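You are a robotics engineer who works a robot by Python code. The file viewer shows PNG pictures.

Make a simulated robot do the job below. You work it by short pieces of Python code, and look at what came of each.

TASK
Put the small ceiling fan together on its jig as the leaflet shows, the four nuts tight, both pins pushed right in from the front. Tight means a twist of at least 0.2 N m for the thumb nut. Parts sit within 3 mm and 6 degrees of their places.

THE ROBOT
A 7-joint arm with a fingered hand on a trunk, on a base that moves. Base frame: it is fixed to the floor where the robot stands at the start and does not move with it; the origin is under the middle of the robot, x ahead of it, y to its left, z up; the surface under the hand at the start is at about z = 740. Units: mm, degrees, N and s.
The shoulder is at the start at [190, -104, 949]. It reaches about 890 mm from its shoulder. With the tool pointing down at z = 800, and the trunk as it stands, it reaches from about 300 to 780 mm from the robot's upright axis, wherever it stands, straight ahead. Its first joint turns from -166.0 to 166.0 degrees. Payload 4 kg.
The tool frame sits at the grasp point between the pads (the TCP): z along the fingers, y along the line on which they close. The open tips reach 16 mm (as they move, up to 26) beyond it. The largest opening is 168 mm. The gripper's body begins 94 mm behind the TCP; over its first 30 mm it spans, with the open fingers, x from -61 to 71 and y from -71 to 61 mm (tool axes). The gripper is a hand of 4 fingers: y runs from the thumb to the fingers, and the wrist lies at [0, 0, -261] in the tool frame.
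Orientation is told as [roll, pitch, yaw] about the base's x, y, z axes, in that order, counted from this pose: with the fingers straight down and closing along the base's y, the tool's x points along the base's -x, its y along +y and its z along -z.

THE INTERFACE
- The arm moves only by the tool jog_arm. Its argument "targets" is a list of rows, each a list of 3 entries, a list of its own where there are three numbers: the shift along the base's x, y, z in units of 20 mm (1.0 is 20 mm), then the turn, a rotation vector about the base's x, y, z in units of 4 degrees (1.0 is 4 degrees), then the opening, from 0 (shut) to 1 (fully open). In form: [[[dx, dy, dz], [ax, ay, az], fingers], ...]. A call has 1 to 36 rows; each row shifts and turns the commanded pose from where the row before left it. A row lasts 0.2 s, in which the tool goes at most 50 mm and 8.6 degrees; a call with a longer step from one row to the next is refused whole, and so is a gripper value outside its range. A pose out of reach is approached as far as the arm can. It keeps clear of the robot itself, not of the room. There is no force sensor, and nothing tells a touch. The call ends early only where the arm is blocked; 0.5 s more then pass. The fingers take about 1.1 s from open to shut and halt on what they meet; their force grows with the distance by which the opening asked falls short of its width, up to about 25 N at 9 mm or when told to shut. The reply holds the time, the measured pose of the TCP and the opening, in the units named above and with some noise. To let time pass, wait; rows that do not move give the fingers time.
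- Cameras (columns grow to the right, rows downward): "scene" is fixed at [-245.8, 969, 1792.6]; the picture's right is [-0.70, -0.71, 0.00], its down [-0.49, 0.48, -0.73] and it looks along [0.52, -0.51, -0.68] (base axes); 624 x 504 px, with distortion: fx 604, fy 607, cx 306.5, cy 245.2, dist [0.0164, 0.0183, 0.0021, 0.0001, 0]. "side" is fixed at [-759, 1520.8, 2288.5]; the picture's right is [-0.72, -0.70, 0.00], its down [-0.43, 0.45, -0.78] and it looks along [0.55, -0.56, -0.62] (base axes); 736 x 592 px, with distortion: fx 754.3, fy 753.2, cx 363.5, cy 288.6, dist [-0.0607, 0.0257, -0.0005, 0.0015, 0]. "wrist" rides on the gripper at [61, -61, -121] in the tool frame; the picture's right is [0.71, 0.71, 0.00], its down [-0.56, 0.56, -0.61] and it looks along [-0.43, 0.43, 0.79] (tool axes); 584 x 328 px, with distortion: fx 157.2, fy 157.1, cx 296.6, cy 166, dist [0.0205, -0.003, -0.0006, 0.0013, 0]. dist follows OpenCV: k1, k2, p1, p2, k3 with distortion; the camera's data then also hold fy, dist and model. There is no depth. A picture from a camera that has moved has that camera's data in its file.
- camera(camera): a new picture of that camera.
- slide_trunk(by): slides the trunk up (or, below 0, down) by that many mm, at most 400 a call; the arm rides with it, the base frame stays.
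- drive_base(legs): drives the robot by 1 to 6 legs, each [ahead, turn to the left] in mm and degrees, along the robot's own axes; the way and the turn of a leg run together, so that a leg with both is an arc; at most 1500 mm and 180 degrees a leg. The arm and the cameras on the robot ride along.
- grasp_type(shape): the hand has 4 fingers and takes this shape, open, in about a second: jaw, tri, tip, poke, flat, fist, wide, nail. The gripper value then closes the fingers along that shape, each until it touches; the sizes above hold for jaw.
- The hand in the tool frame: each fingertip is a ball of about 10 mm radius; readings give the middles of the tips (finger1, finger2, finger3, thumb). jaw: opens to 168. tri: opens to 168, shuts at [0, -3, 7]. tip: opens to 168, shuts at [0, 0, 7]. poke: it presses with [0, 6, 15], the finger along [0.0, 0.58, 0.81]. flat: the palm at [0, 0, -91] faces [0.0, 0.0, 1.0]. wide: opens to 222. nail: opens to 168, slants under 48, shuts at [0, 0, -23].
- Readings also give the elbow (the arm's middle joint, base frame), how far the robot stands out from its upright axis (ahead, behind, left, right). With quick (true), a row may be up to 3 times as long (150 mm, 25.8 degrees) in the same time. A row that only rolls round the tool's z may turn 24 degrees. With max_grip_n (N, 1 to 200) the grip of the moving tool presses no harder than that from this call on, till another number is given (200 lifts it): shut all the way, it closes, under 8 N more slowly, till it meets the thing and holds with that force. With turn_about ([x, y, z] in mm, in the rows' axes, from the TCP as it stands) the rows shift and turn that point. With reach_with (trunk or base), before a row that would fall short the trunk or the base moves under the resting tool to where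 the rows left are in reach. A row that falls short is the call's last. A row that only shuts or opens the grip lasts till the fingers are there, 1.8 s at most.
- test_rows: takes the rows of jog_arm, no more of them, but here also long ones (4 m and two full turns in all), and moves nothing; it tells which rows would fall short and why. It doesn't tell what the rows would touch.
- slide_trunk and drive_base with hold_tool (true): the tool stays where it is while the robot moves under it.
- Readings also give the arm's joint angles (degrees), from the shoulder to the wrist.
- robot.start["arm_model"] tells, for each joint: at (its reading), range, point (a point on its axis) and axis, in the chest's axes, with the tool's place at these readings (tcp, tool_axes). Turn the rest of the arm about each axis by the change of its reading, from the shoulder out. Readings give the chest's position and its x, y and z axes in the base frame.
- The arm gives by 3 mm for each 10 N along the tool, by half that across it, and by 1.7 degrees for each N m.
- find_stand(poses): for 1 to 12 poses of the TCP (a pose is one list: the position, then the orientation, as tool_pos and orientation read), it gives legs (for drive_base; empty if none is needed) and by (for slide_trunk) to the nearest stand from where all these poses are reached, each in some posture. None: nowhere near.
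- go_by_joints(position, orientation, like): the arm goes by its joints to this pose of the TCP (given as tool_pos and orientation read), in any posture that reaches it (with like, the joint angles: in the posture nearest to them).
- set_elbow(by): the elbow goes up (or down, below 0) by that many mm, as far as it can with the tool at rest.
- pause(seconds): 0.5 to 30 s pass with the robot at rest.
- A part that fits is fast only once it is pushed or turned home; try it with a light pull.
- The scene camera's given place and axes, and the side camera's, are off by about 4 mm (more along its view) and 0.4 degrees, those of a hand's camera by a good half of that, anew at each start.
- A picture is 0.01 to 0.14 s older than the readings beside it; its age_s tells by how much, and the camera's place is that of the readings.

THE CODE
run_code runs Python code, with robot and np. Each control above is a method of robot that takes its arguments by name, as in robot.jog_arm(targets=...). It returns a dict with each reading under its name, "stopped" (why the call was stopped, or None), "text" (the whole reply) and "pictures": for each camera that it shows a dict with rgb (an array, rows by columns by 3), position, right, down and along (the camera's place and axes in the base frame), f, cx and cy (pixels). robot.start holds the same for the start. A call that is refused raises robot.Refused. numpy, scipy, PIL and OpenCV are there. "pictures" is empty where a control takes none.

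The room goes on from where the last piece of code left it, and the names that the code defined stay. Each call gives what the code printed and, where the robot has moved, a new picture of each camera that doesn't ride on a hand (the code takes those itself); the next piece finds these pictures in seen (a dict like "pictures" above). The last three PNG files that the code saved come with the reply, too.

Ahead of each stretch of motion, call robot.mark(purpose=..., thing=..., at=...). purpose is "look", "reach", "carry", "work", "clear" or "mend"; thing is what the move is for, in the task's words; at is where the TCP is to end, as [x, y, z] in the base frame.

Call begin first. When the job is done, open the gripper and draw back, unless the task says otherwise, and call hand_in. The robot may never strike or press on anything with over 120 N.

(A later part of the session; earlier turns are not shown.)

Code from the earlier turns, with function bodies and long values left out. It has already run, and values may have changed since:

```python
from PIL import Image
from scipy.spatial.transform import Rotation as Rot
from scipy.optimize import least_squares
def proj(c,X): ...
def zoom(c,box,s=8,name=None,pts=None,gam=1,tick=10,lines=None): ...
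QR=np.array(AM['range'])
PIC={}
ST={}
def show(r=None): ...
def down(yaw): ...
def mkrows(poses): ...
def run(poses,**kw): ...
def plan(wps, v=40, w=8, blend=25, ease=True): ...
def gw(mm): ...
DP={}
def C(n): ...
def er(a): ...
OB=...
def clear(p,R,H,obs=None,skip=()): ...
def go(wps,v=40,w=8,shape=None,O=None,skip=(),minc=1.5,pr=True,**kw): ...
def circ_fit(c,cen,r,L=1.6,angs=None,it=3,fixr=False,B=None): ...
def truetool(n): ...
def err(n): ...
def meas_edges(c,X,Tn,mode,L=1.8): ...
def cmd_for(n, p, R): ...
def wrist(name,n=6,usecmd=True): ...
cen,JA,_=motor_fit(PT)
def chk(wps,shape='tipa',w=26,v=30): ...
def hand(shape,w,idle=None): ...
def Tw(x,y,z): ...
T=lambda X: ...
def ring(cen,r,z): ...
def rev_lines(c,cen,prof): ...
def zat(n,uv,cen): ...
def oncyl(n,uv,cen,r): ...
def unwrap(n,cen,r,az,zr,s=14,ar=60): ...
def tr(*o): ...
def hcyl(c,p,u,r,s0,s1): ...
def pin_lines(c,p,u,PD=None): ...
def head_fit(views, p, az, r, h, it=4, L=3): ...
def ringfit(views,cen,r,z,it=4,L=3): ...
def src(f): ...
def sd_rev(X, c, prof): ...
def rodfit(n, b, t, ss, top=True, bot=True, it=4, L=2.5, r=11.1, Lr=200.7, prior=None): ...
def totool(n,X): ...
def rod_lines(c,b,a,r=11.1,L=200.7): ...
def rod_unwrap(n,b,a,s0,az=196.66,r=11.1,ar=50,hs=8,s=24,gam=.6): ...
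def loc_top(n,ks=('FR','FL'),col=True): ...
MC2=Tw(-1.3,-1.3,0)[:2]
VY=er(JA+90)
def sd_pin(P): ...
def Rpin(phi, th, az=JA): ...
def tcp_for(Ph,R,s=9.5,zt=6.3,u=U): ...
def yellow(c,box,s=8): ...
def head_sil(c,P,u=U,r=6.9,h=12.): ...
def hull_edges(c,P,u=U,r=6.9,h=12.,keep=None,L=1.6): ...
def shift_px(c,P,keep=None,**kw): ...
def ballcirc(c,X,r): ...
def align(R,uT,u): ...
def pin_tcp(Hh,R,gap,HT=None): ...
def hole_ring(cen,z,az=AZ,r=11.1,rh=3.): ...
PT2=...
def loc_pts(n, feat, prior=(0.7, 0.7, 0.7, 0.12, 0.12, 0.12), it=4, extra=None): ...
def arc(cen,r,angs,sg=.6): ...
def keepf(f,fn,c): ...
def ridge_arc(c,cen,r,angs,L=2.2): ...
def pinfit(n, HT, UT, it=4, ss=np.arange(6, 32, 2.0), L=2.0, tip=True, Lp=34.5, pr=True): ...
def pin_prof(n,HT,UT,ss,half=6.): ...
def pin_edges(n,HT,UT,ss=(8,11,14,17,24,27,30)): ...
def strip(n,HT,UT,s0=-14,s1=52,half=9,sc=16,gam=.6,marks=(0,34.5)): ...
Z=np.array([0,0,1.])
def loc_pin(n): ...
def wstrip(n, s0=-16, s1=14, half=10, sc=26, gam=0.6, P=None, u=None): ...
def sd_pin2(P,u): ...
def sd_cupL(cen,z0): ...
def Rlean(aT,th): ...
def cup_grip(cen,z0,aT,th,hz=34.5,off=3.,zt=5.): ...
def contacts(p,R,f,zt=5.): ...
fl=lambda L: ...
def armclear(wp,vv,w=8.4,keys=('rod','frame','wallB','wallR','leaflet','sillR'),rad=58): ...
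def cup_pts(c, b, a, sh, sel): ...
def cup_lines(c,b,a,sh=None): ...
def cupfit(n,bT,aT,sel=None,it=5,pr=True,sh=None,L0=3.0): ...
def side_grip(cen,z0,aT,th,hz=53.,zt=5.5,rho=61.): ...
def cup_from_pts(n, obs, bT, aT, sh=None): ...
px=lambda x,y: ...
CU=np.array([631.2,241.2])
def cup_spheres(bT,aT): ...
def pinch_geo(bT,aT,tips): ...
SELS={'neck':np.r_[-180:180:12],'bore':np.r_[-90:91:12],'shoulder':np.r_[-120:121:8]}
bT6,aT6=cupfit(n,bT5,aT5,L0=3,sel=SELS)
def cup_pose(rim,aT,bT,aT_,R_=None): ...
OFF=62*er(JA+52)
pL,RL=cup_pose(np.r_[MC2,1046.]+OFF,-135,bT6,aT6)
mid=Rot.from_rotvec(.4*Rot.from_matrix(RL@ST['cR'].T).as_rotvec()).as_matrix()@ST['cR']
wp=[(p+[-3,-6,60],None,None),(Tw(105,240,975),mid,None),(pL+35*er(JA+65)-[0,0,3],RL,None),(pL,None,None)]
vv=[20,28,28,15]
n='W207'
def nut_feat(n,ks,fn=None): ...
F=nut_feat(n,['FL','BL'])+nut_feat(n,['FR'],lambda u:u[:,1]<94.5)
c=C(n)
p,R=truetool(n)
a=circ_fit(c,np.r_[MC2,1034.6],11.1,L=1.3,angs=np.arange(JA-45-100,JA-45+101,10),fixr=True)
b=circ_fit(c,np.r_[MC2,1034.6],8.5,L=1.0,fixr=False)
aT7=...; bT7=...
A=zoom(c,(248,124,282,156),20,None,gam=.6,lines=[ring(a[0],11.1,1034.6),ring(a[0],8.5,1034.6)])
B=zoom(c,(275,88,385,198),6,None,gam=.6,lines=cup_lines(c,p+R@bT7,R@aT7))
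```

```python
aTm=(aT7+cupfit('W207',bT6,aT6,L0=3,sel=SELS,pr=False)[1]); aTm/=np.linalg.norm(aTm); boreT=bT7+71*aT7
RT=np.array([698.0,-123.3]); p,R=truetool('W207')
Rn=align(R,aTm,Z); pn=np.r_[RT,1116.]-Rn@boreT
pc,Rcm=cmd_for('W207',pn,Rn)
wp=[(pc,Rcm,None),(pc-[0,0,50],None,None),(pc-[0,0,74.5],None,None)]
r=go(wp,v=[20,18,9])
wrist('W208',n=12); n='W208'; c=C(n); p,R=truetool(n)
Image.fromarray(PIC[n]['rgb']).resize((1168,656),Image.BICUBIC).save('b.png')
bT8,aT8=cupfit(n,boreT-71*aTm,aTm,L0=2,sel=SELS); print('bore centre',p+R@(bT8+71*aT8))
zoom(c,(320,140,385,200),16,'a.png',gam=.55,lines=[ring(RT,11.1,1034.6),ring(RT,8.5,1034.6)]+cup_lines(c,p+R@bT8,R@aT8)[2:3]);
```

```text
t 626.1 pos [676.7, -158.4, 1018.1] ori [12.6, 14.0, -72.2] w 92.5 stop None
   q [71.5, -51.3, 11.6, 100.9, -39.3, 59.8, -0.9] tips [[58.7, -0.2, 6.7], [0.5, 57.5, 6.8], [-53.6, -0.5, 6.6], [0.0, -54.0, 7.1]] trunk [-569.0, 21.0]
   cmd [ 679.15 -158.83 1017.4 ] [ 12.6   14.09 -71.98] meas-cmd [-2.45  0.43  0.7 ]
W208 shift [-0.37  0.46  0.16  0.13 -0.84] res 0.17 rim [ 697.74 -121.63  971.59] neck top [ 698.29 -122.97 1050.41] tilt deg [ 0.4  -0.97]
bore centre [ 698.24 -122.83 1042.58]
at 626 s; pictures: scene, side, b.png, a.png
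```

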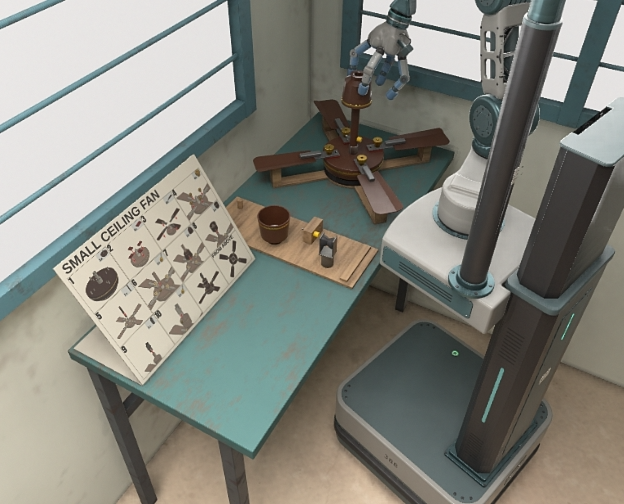

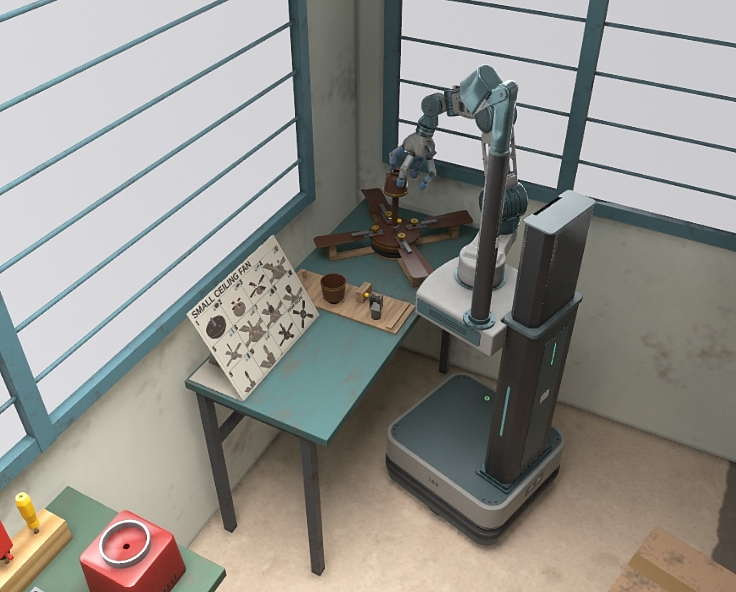

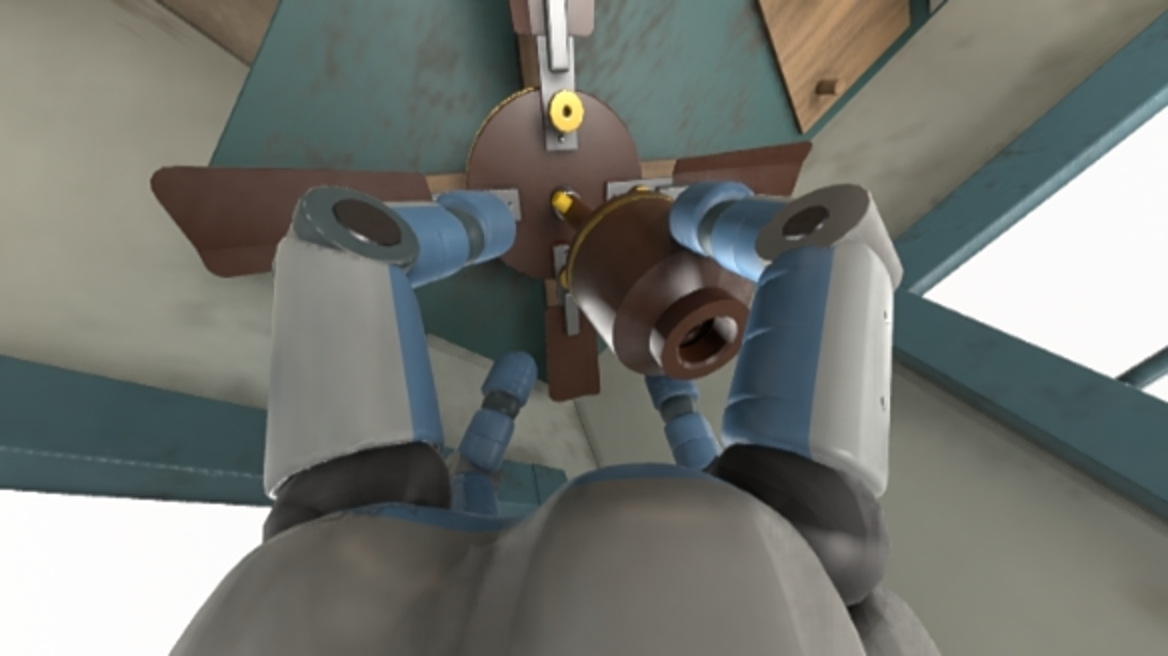

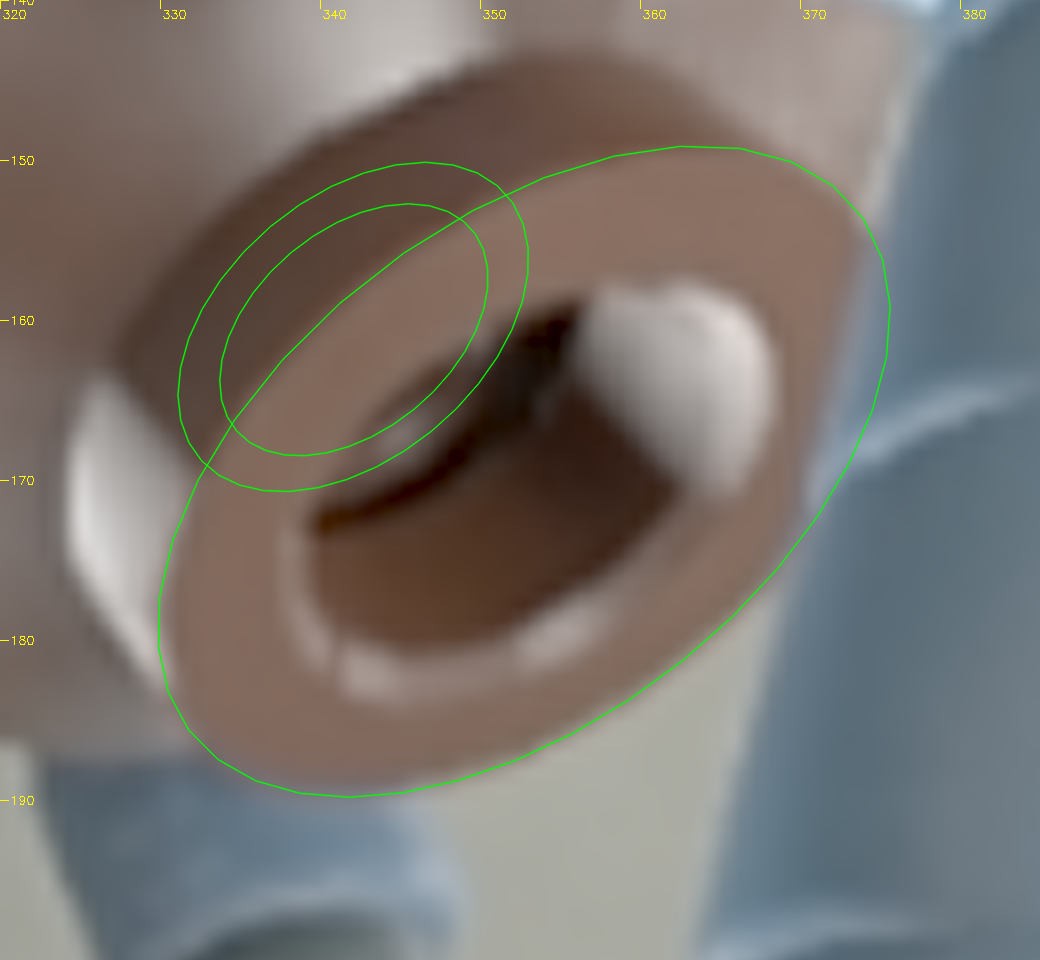

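```python
p=ST['cp'].copy()+[-.1,-.4,0]
r=go([(p-[0,0,2],None,None),(p-[0,0,22],None,None)],v=[2.5,3.5])
wrist('W209',n=8); n='W209'; c=C(n); p,R=truetool(n)
bT9,aT9=cupfit(n,bT8,aT8,L0=2,sel={'neck':np.r_[-180:-150:12,-120:100:10],'shoulder':np.r_[-120:121:8]}); print('bore centre',p+R@(bT9+71*aT9)); print(pinch_geo(bT9,aT9,np.array(ST['r']['fingertips'])))
zoom(c,(300,120,400,210),11,'a.png',gam=.6,lines=[ring(RT,11.1,1034.6)]+cup_lines(c,p+R@bT9,R@aT9)[1:3]);
```

```text
t 628.0 pos [678.7, -158.8, 994.6] ori [12.5, 14.0, -72.3] w 92.4 stop None
   q [72.1, -52.7, 13.0, 103.6, -35.1, 56.5, -4.9] tips [[58.7, -0.2, 6.7], [0.5, 57.5, 6.8], [-53.6, -0.5, 6.6], [0.0, -54.0, 7.1]] trunk [-569.0, 21.0]
   cmd [ 679.05 -159.23  995.4 ] [ 12.6   14.09 -71.98] meas-cmd [-0.35  0.43 -0.8 ]
W209 shift [ 0.22 -0.12 -0.21 -0.02  0.13] res 0.19 rim [ 698.89 -122.29  948.9 ] neck top [ 699.45 -123.46 1027.72] tilt deg [ 0.4  -0.85]
bore centre [ 699.4  -123.35 1019.89]
('h', [np.float64(53.4), np.float64(52.5), np.float64(28.1), np.float64(28.3)], 'gap', [np.float64(-2.8), np.float64(-5.1), np.float64(37.3), np.float64(38.0)], 'line past axis', np.float64(-0.2), 'sideways', np.float64(1.14))
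at 628 s; pictures: scene, side, a.png
```

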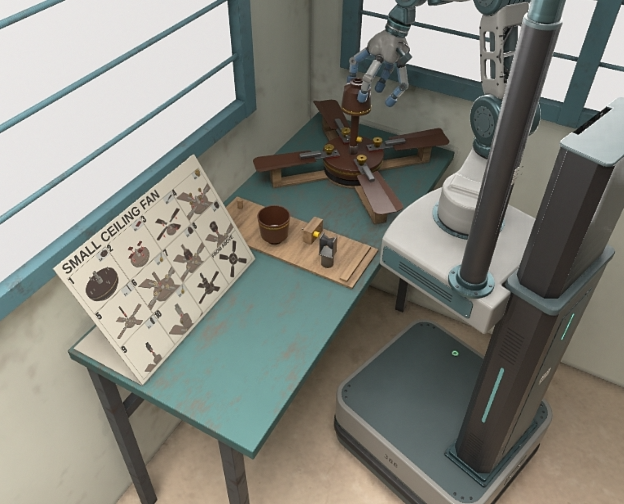

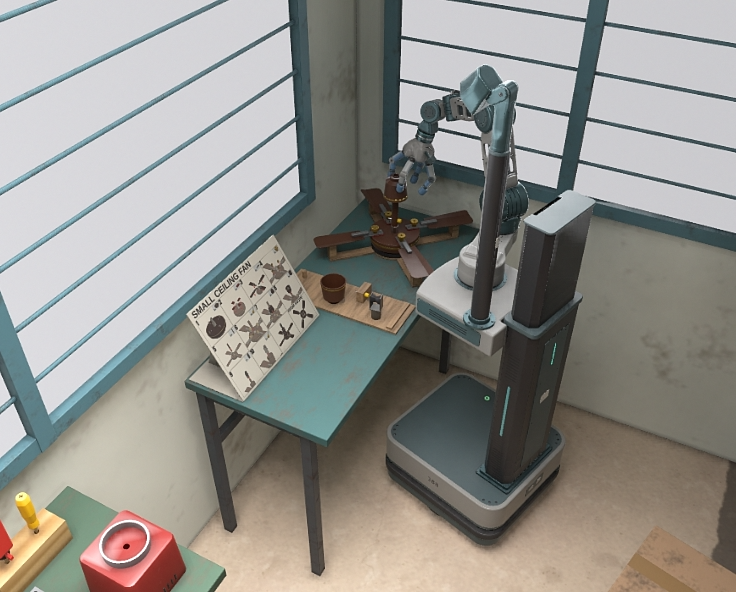

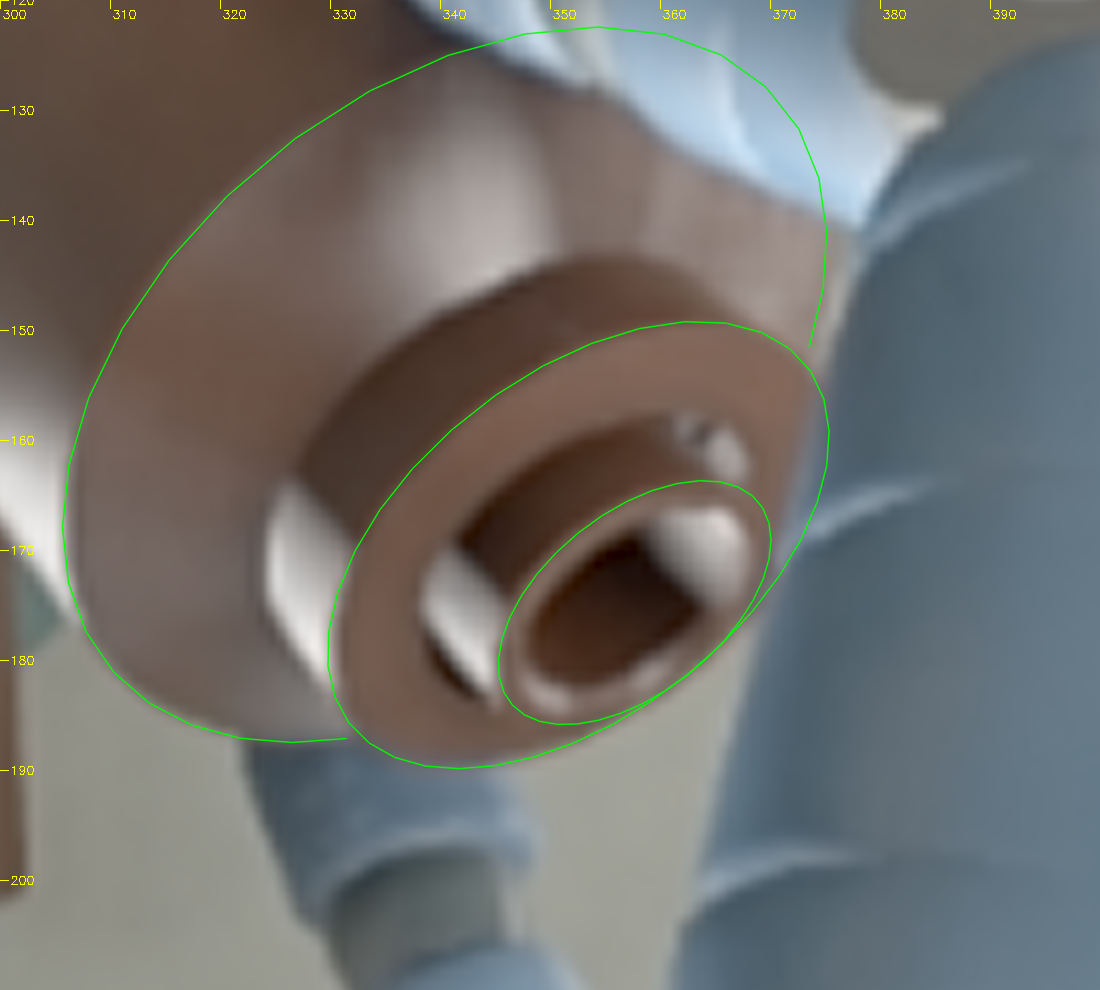

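```python
p=ST['cp'].copy()+[-.6,0,0]
r=go([(p-[0,0,70],None,None),(p-[0,0,124],None,None)],v=[16,11])
wrist('W210',n=8); n='W210'; c=C(n); p,R=truetool(n)
SELR={'neck':np.r_[-120:100:10],'shoulder':np.r_[-120:40:8],'base':np.r_[-70:40:8]}
bT10,aT10=cupfit(n,bT9,aT9,L0=2,sel=SELR); print('bore centre',p+R@(bT10+71*aT10))
zoom(c,(220,40,400,220),6,'a.png',gam=.6,lines=[ring(MC2,40,810.5),ring(PT2['NFL'],13,837.9),ring(PT2['NFR'],13,837.9)]+cup_lines(c,p+R@bT10,R@aT10)[:3]);
```

```text
t 630.7 pos [677.0, -158.2, 871.3] ori [12.6, 14.0, -72.2] w 92.4 stop None
   q [72.9, -55.8, 25.6, 113.3, -23.0, 36.1, -18.8] tips [[58.7, -0.2, 6.7], [0.5, 57.5, 6.8], [-53.6, -0.5, 6.6], [0.0, -54.0, 7.1]] trunk [-569.0, 21.0]
   cmd [ 678.45 -159.23  871.4 ] [ 12.6   14.09 -71.98] meas-cmd [-1.45  1.03 -0.1 ]
W210 shift [ 0.63  0.08  0.32 -1.12 -0.85] res 0.3 rim [ 699.54 -121.22  825.55] neck top [ 698.58 -123.52  904.34] tilt deg [-0.7  -1.67]
bore centre [ 698.68 -123.29  896.52]
at 631 s; pictures: scene, side, a.png
```

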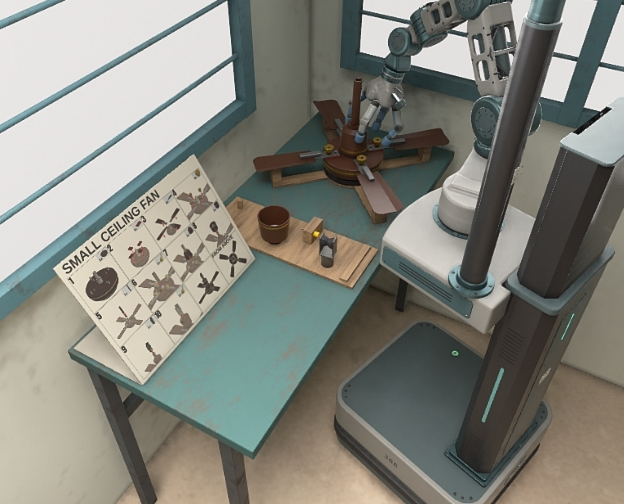

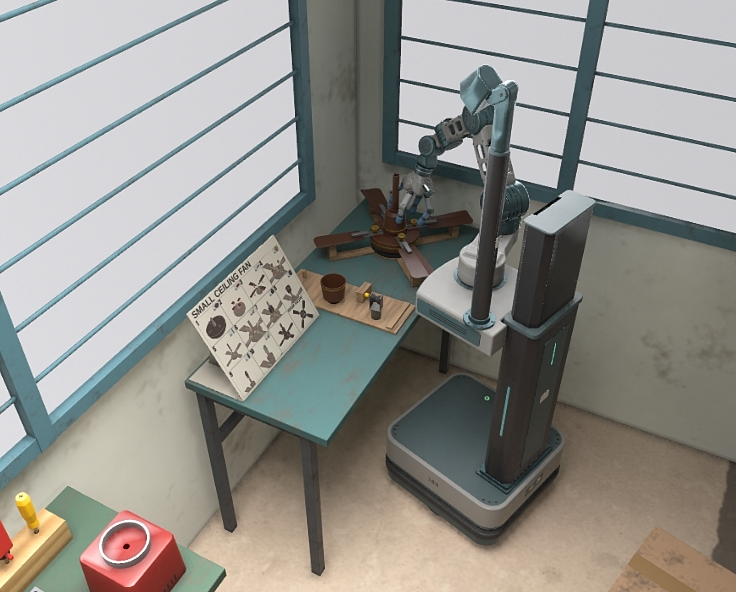

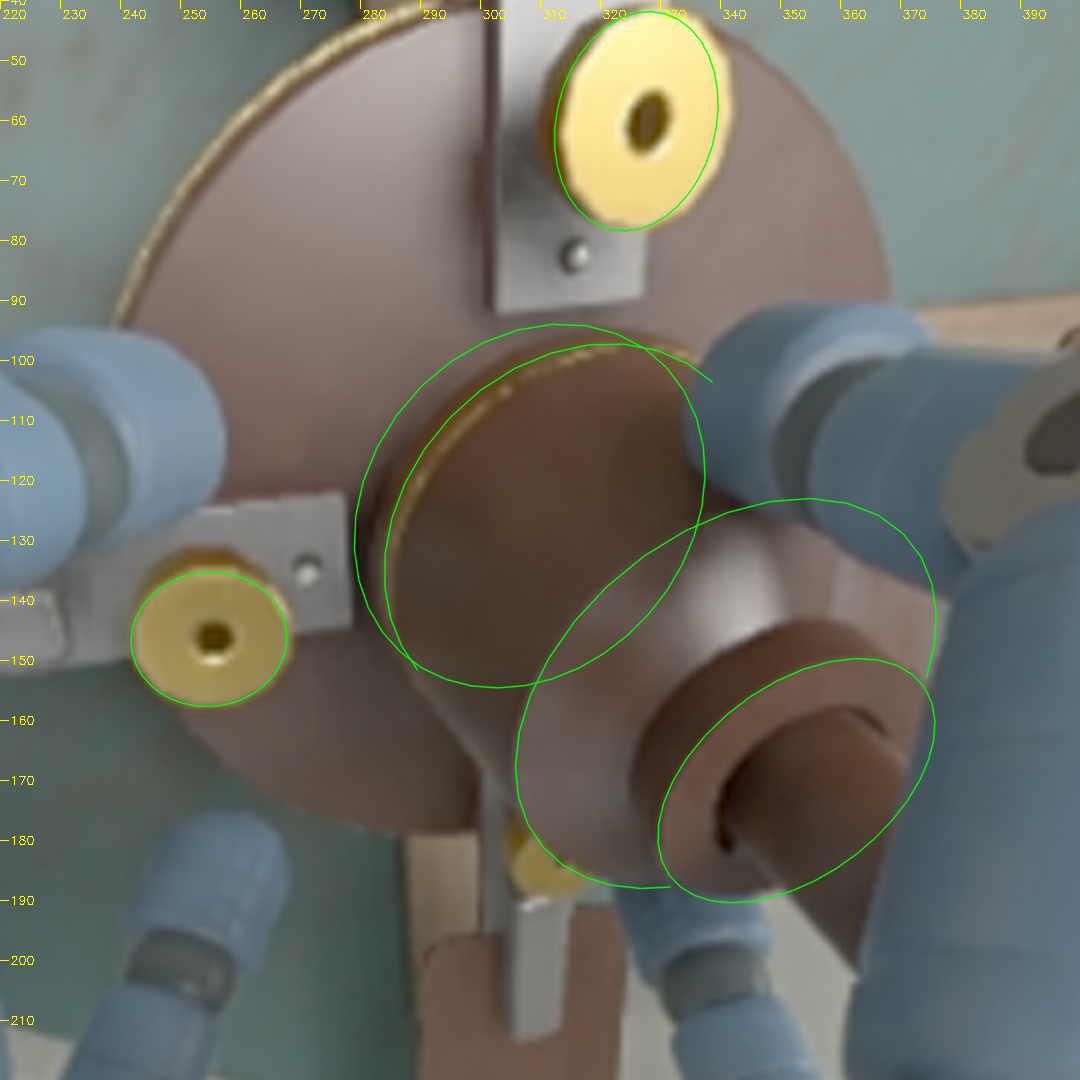

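```python
p=ST['cp'].copy()+[0,-.2,0]
r=go([(p-[0,0,17],None,None)],v=4)
wrist('W211',n=8); n='W211'; c=C(n)
F=nut_feat(n,['FL','FR']); loc_pts(n,F); c=C(n); p,R=truetool(n)
SELR={'neck':np.r_[-120:100:10],'shoulder':np.r_[-120:40:8]}
bT11,aT11=cupfit(n,bT9,aT9,L0=2,sel=SELR)
zoom(c,(240,70,400,210),7,'a.png',gam=.6,lines=[ring(MC2,40,810.5)[12:25]]+cup_lines(c,p+R@bT11,R@aT11)[1:3]);
```

```text
t 632.1 pos [678.8, -160.3, 854.9] ori [12.6, 14.0, -72.2] w 92.4 stop None
   q [72.7, -55.7, 27.9, 113.8, -22.3, 33.4, -20.0] tips [[58.7, -0.2, 6.7], [0.5, 57.5, 6.8], [-53.6, -0.5, 6.6], [0.0, -54.0, 7.1]] trunk [-569.0, 21.0]
   cmd [ 678.45 -159.43  854.4 ] [ 12.6   14.09 -71.98] meas-cmd [ 0.35 -0.87  0.5 ]
W211 dp [-0.2  -0.41 -0.83  0.07 -0.05 -0.33] res [(0.04, 0.37), (-0.26, 0.19)] err [-0.47 -0.51 -0.66]
W211 shift [ 0.64 -0.72  0.57 -1.59  1.33] res 0.23 rim [ 700.02 -125.19  808.06] neck top [ 698.4  -124.39  886.87] tilt deg [-1.18  0.58]
at 632 s; pictures: scene, side, a.png
```

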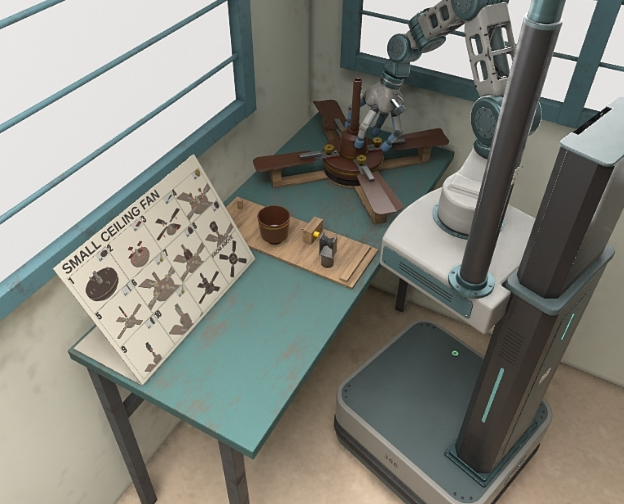

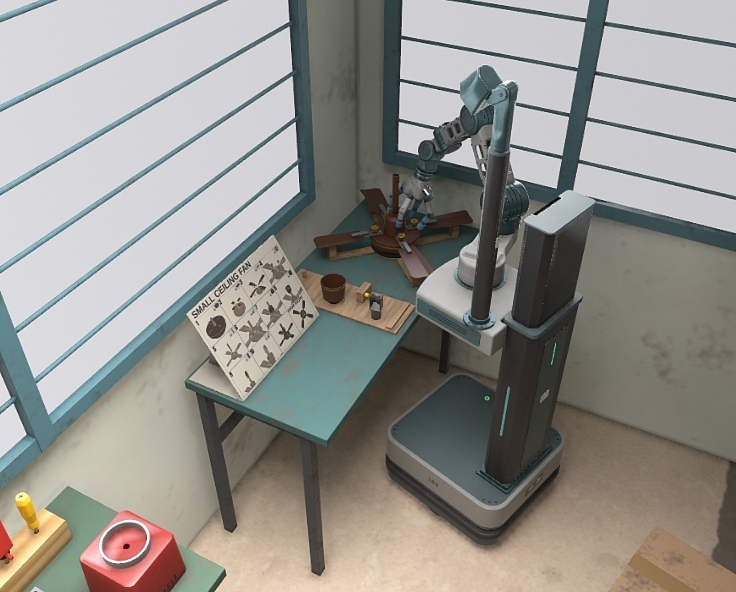

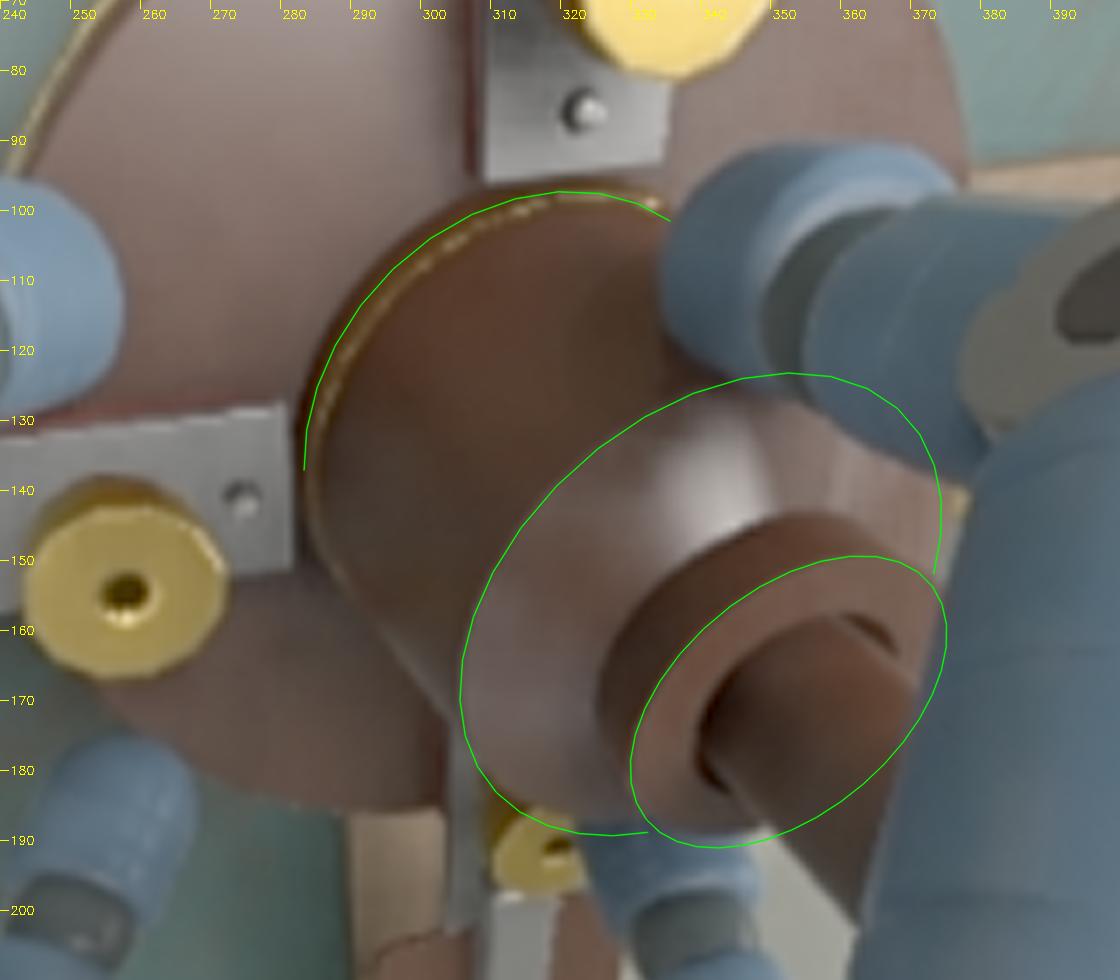

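```python
ST['tobj']=None; ST['held']=None; OB['cupL']=sd_cupL(MC2,810.8)
robot.mark(purpose='clear',thing='lower cup',at=[float(x) for x in ST['cp']+25*er(JA-135)+[0,0,60]])
p=ST['cp'].copy(); R=ST['cR'].copy()
r=run([(p,R,gw(104)),(p,R,gw(120))]); show()
wrist('W212',n=8); n='W212'; F=nut_feat(n,['FL','FR']); loc_pts(n,F); c=C(n); pt,Rt=truetool(n)
b_,a_=cupfit(n,bT9,aT9,L0=2,sel=SELR)
zoom(c,(240,70,400,210),7,'a.png',gam=.6,lines=[ring(MC2,40,810.5)[12:25]]+cup_lines(c,pt+Rt@b_,Rt@a_)[1:3])
RU=down(JA-45); hovU=np.r_[CU,862.]
mid=Rot.from_rotvec(.4*Rot.from_matrix(RU@R.T).as_rotvec()).as_matrix()@R
wp=[(p+14*er(JA-135)+[0,0,40],None,None),(Tw(-105,-35,945),None,gw(105)),(Tw(-120,60,950),mid,None),(Tw(-20,300,915),RU,None),(hovU,None,gw(100))]; vv=[20,32,38,40,28]
P=plan(wp,v=np.array(vv)/4,w=2.1); o={}
for p_,R_,g in P:
    for v_,k in clear(p_,R_,hand('jaw',g*168),skip=('table',))[:4]: o[k]=min(o.get(k,999),float(v_))
print(sorted(o.items(),key=lambda x:x[1])[:6],armclear(wp,vv))
print(robot.test_rows(targets=mkrows(plan(wp,v=vv,w=8.4)))['text'][:200])
```

```text
t 635.5 pos [678.8, -160.3, 854.9] ori [12.6, 14.0, -72.2] w 120.1 stop None
   q [72.7, -55.7, 27.9, 113.8, -22.3, 33.4, -20.0] tips [[67.9, -0.6, 7.3], [0.5, 67.9, 7.4], [-68.6, -0.1, 7.2], [0.3, -68.6, 6.9]] trunk [-569.0, 21.0]
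   cmd [ 678.45 -159.43  854.4 ] [ 12.6   14.09 -71.98] meas-cmd [ 0.35 -0.87  0.5 ]
W212 dp [-0.23 -0.48 -0.82  0.07 -0.05 -0.37] res [(0.03, 0.36), (-0.27, 0.18)] err [-0.49 -0.53 -0.63]
W212 shift [ 0.31  0.92  0.11 -0.99  1.06] res 0.1 rim [ 699.01 -123.27  807.62] neck top [ 698.22 -122.85  886.44] tilt deg [-0.57  0.31]
[('cupL', 4.1), ('rod', 11.1), ('motor', 16.0), ('nBR', 19.1), ('cupU', 23.4), ('bladeFR', 26.4)] ({'rod': 37.2, 'frame': 162.1, 'wallB': 187.1, 'wallR': 86.2, 'leaflet': 117.6, 'sillR': 110.0}, array([ 28., -81.,  31., 102.,  -0.,  47.,  -9.]))
every row is in reach
fingertips at the last pose, as now bent (base frame): [[570.0, 273.0, 855.0], [663.0, 301.0, 855.0], [691.0, 208.0, 855.0], [597.0, 180.0, 855.0]]
at 635 s; pictures: scene, side, a.png
```

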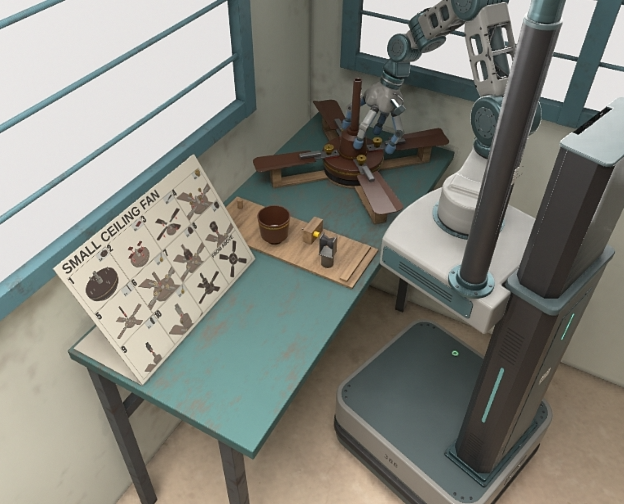

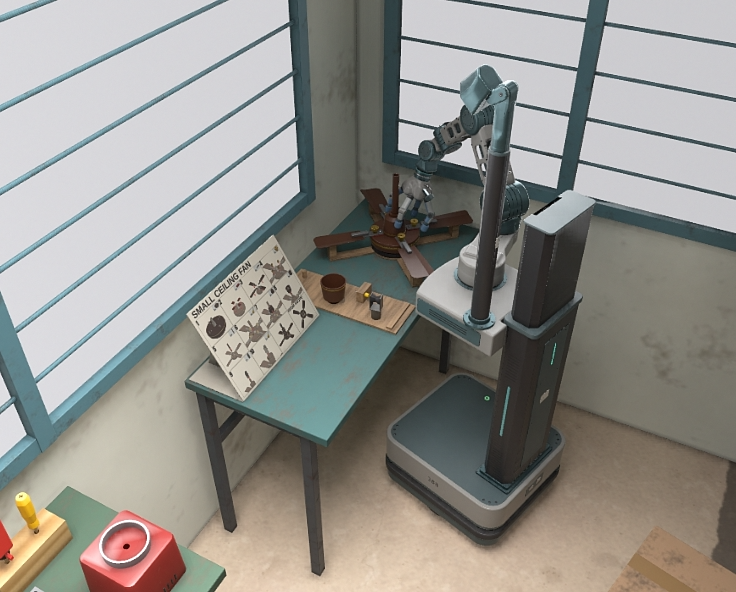

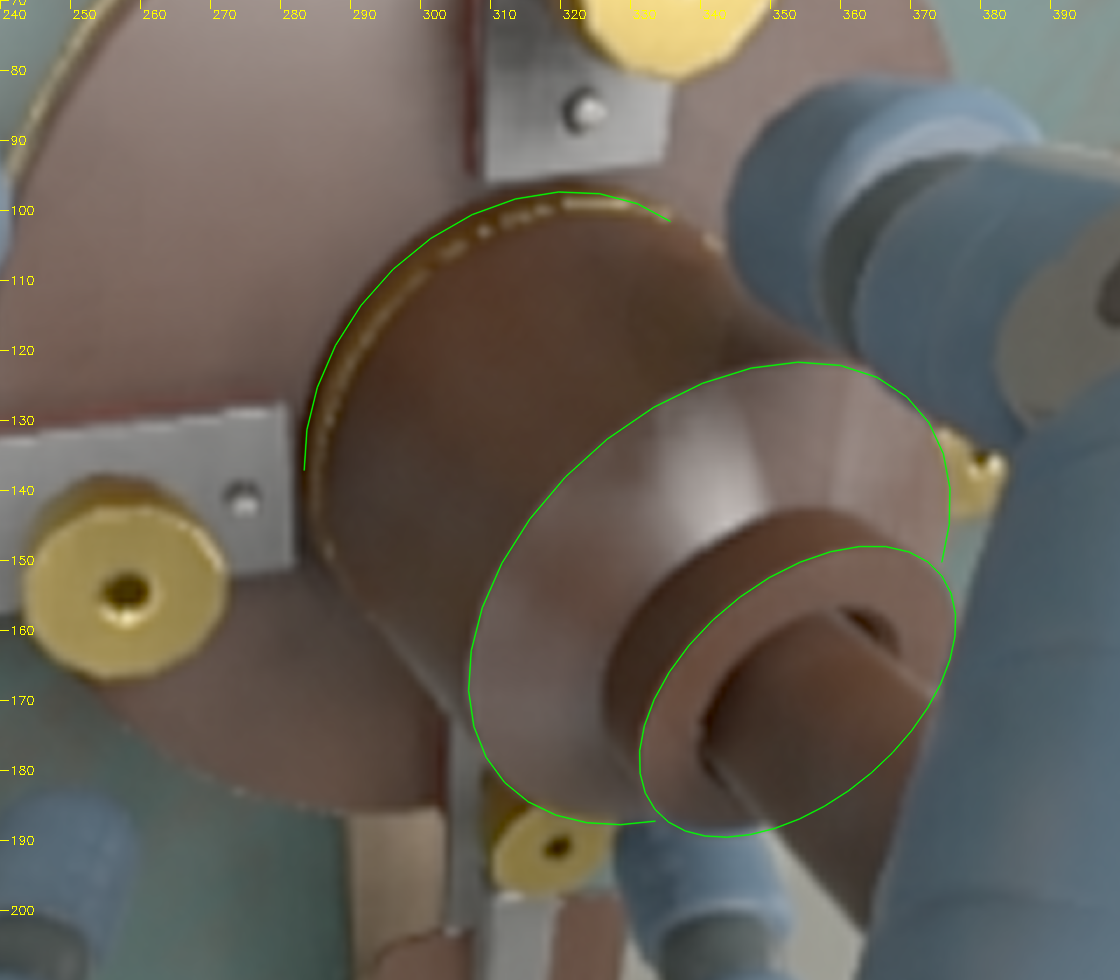

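```python
robot.mark(purpose='reach',thing='upper cup',at=[float(CU[0]),float(CU[1]),820.])
r=go(wp,v=vv,w=8.4)
wrist('W213',n=10); n='W213'; c=C(n)
zoom(c,(216,60,376,220),7,'a.png',gam=.6,lines=[ring(CU,40.5,827.3),ring(CU,37.3,827.3),ring(CU,12,757.5),ring(CU,18,757.5)])
print(err(n))
```

```text
t 639.7 pos [629.7, 240.9, 859.0] ori [-0.1, -0.3, -28.8] w 100.4 stop None
   q [27.3, -80.2, 30.5, 102.9, 0.3, 46.7, -8.4] tips [[59.3, -0.2, 6.8], [-0.2, 58.8, 7.2], [-59.5, 0.1, 6.3], [0.3, -59.6, 7.5]] trunk [-569.0, 21.0]
   cmd [631.2 241.2 862. ] [  0.     0.   -28.34] meas-cmd [-1.5 -0.3 -3. ]
[-0.46 -0.14 -1.62]
at 640 s; pictures: scene, side, a.png
```

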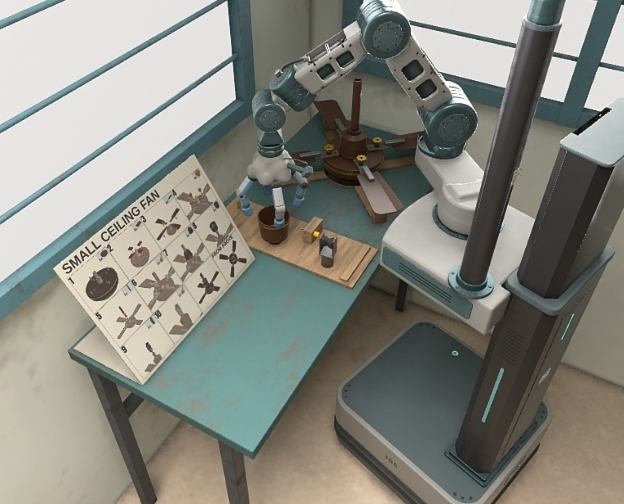

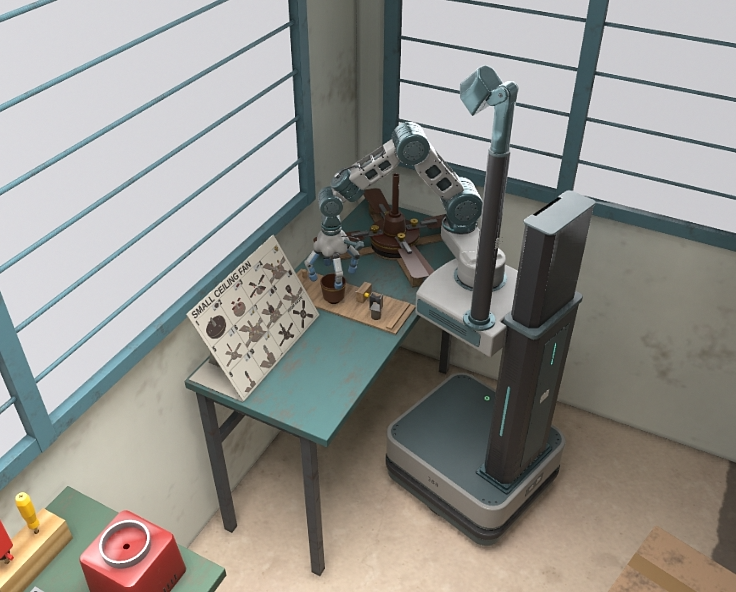

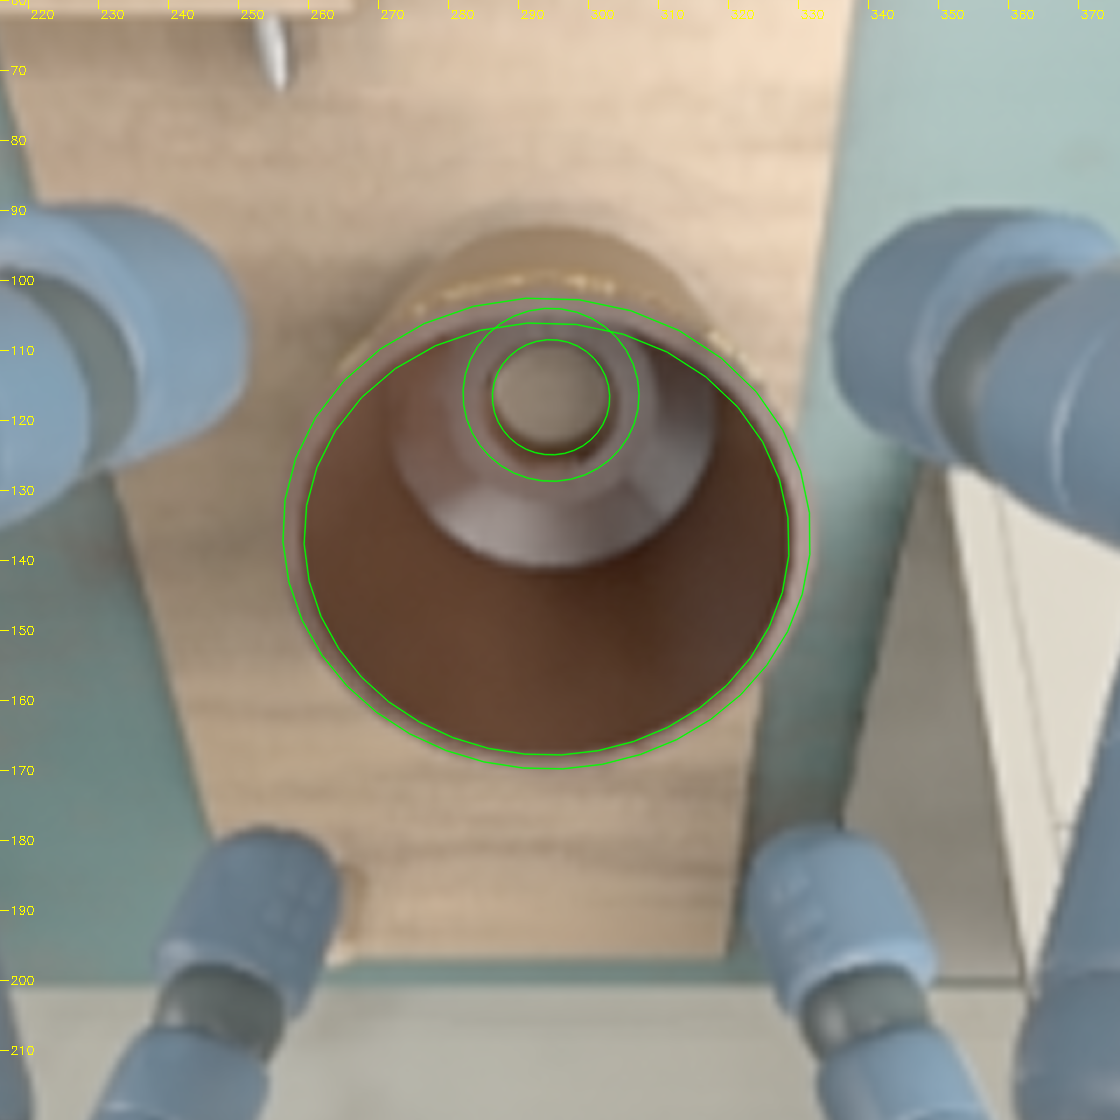

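```python
c=C('W213'); a=circ_fit(c,np.r_[CU,827.3],37.3,L=1.5); print(a); CU=a[0][:2]
e=err('W213')*[1,1,.7]; pu=np.r_[CU,821.]-e
r=go([(pu+[0,0,12],None,gw(96)),(pu,None,gw(92))],v=[16,8],pr=False)
wrist('W214',n=8)
R=ST['cR'].copy(); r=run([(pu,R,0.0)]*4,max_grip_n=10); show()
wrist('W215',n=8)
def ucup_pts(c,b,a,sh,angs):
    # b: centre of the wide rim, a: axis pointing up (out of the opening); rings (r,depth)
    d=c['position']-b; d=d-(d@a)*a; d/=np.linalg.norm(d); e=np.cross(a,d); X=[];Tn=[]
    for (r,h),A in zip(sh,angs):
        for t in np.radians(A): w=np.cos(t)*d+np.sin(t)*e; X.append(b-h*a+r*w); Tn.append(np.cross(a,w))
    return np.array(X),np.array(Tn)
def ucup_lines(c,b,a,sh): return [ucup_pts(c,b,a,[s],[np.arange(0,361,10)])[0] for s in sh]
USH=[(37.3,0),(40.5,0),(32.3,60.7),(12,78.8)]
I=[zoom(C(n),(236,90,356,210),6,None,gam=.6,lines=ucup_lines(C(n),np.r_[CU,827.3],Z,USH)) for n in ('W214','W215')]
Image.fromarray(np.hstack(I)).save('a.png')
```

```text
(array([630.83, 241.08, 827.3 ]), np.float64(38.02871147172369), np.float64(0.15687315090374362))
t 642.8 pos [629.8, 241.6, 820.6] ori [0.0, -0.3, -28.8] w 73.2 stop None
   q [29.2, -82.3, 36.6, 101.9, 0.3, 41.5, -8.2] tips [[44.4, 0.2, 6.0], [0.1, 45.4, 7.2], [-46.0, 0.2, 6.4], [-0.1, -45.0, 5.6]] trunk [-569.0, 21.0]
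   cmd [631.29 241.21 822.13] [  0.     0.   -28.34] meas-cmd [-1.49  0.39 -1.53]
at 643 s; pictures: scene, side, a.png
```

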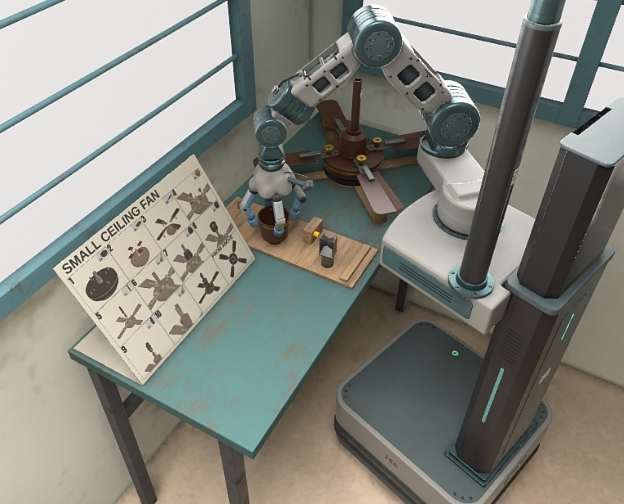

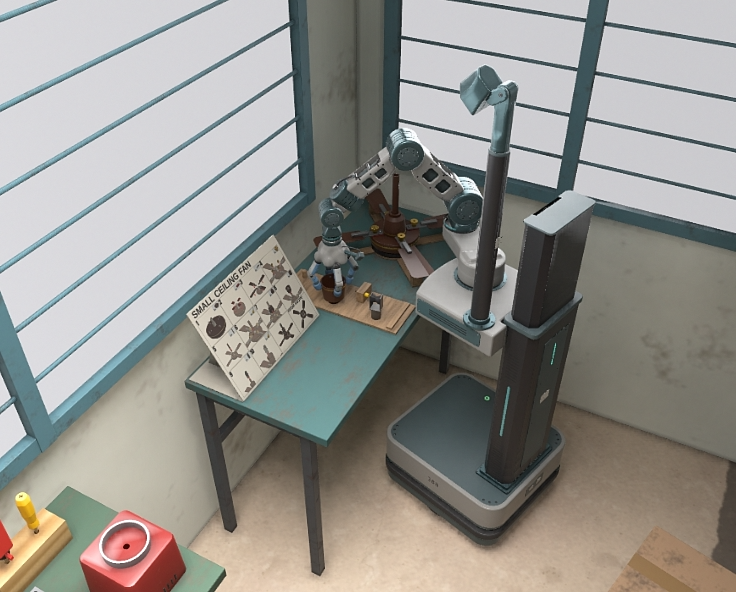

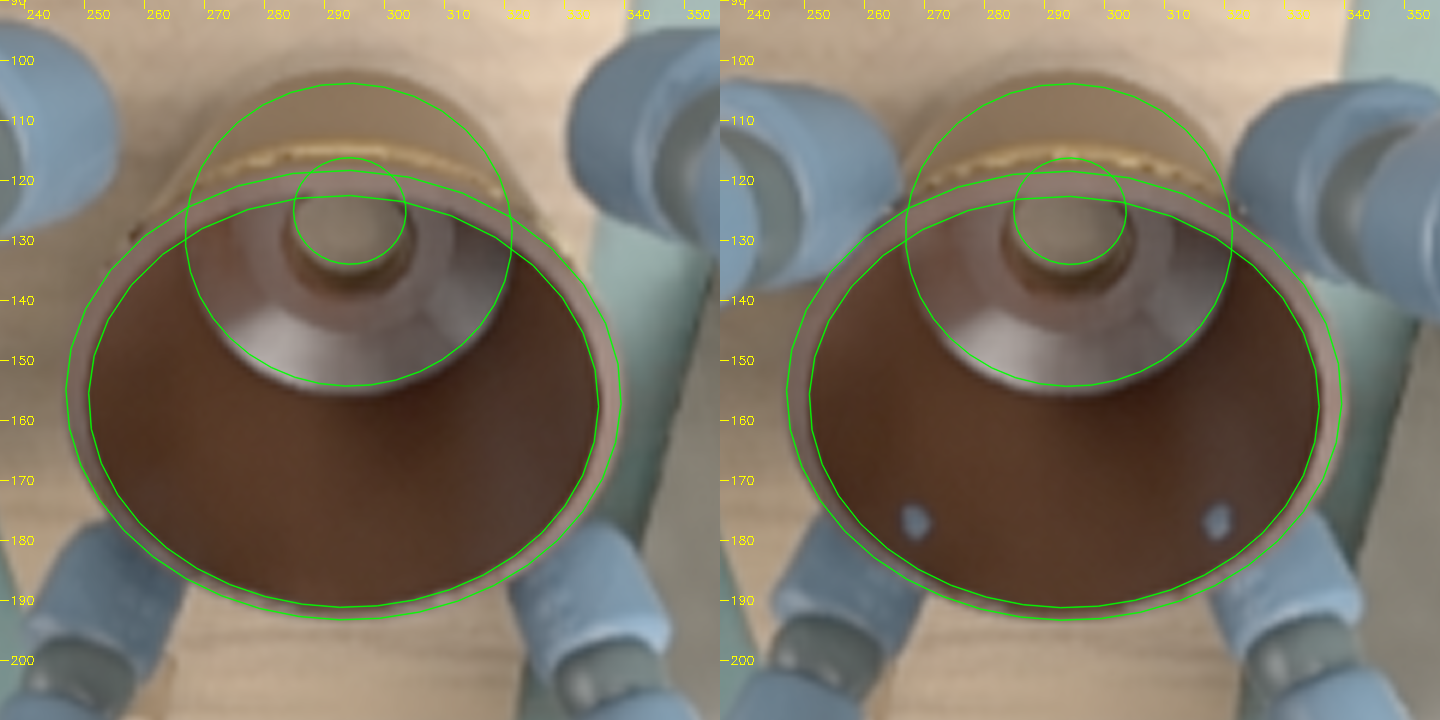

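```python
UANG=[np.r_[-180:180:10],np.r_[100:261:10],np.r_[110:251:14]]
x=np.r_[CU,827.3,38.0,33.0,60.7,13.0,69.5]
for it in range(5):
    M=[]
    for n in ('W213','W214'):
        c=C(n); X,Tn=ucup_pts(c,x[:3],Z,[(x[3],0),(x[4],x[5]),(x[6],x[7])],UANG); q,nn=meas_edges(c,X,Tn,['grad']*len(X),1.6 if it<2 else 1.2); M.append((c,q,nn))
    s=least_squares(lambda y:np.concatenate([((proj(c,ucup_pts(c,y[:3],Z,[(y[3],0),(y[4],y[5]),(y[6],y[7])],UANG)[0])-q)*nn).sum(1)/.3 for c,q,nn in M]+[[(y[2]-827.3)/.2,(y[5]-60.7)/.5,(y[7]-69.5)/.5]]),x,loss='soft_l1'); x=s.x
print(x.round(2),np.median(np.abs(s.fun))*.3); USH=[(x[3],0),(x[4],x[5]),(x[6],x[7])]
def ucupfit(n,bT,aT,it=4,pr=True,angs=None):
    c=C(n); p,R=truetool(n); b0=p+R@bT; a0=R@aT; x=np.zeros(5); angs=angs or UANG
    def pose(x): a=a0+np.r_[np.radians(x[3:5]),0]; return b0+x[:3],a/np.linalg.norm(a)
    for i in range(it):
        X,Tn=ucup_pts(c,*pose(x),USH,angs); q,nn=meas_edges(c,X,Tn,['grad']*len(X),1.6 if i<2 else 1.2)
        s=least_squares(lambda y:np.r_[((proj(c,ucup_pts(c,*pose(y),USH,angs)[0])-q)*nn).sum(1)/.3,y/3],x,loss='soft_l1'); x=s.x
    b,a=pose(x)
    if pr: print(n,'shift',x.round(2),'res',round(np.median(np.abs(s.fun))*.3,2),'rim',b,'neck end',b-78.8*a,'tilt',np.degrees(a[:2]).round(2))
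    return (b-p)@R,a@R
uT,vT=ucupfit('W214',totool('W214',x[:3]),Z@truetool('W214')[1]); uT,vT=ucupfit('W215',uT,vT)
ST['held']=73; ST['tobj']=cup_spheres(uT,-vT); OB.pop('cupU',None)
robot.mark(purpose='carry',thing='upper cup',at=[float(MC2[0]),float(MC2[1]),960.])
pH=np.r_[RT,1043.]-ST['cR']@(uT-78.8*vT)+[1.0,.3,0]; p=ST['cp'].copy()
wp=[(p+[0,0,30],None,None),(Tw(35,330,950),None,None),(Tw(10,110,1112),None,None),(pH+[-8,35,4],None,None),(pH,None,None)]; vv=[15,35,40,28,14]
print(chk(wp,'jaw',73,v=vv),armclear(wp,vv))
r=go(wp,v=vv)
wrist('W216',n=12); n='W216'; c=C(n); p,R=truetool(n); uT2,vT2=ucupfit(n,uT,vT)
zoom(c,(270,105,320,155),20,'a.png',gam=.6,lines=ucup_lines(c,p+R@uT2,R@vT2,USH[2:])+[ring(RT,11.1,1034.6),ring(RT,8.5,1034.6)])
zoom(c,(226,50,366,200),7,'b.png',gam=.6);
```

```text
[630.97 241.11 827.2   37.97  32.38  58.53  14.99  69.08] 0.10341277360803623
W214 shift [ 0.22  0.   -0.42 -0.16 -0.14] res 0.08 rim [631.19 241.11 826.78] neck end [631.41 241.3  747.98] tilt [-0.16 -0.14]
W215 shift [0.2  0.37 0.28 0.13 0.51] res 0.09 rim [631.34 241.36 827.04] neck end [631.41 240.9  748.24] tilt [-0.05  0.33]
[('tray', 3.3), ('rod', 8.3), ('leaflet', 27.2), ('block', 36.7), ('pin2', 92.5), ('bladeBL', 150.2)] ({'rod': 213.5, 'frame': 162.0, 'wallB': 187.0, 'wallR': 188.1, 'leaflet': 103.1, 'sillR': 265.7}, array([ 55., -57.,   9.,  81.,  -0.,  90., -60.]))
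t 647.1 pos [696.8, -122.4, 1116.6] ori [0.0, -0.2, -28.8] w 73.3 stop None
   q [48.0, -49.1, 4.2, 86.4, 5.2, 89.3, -65.3] tips [[44.5, 0.8, 6.4], [0.1, 45.4, 7.2], [-46.0, 0.2, 6.4], [-0.1, -45.0, 5.6]] trunk [-569.0, 21.0]
   cmd [ 698.49 -122.85 1116.02] [  0.     0.   -28.34] meas-cmd [-1.69  0.45  0.58]
W216 shift [-1.03 -0.8   4.39  1.29 -0.19] res 0.35 rim [ 697.39 -123.4  1126.69] neck end [ 695.6  -123.62 1047.91] tilt [1.3  0.16]
at 647 s; pictures: scene, side, a.png, b.png
```

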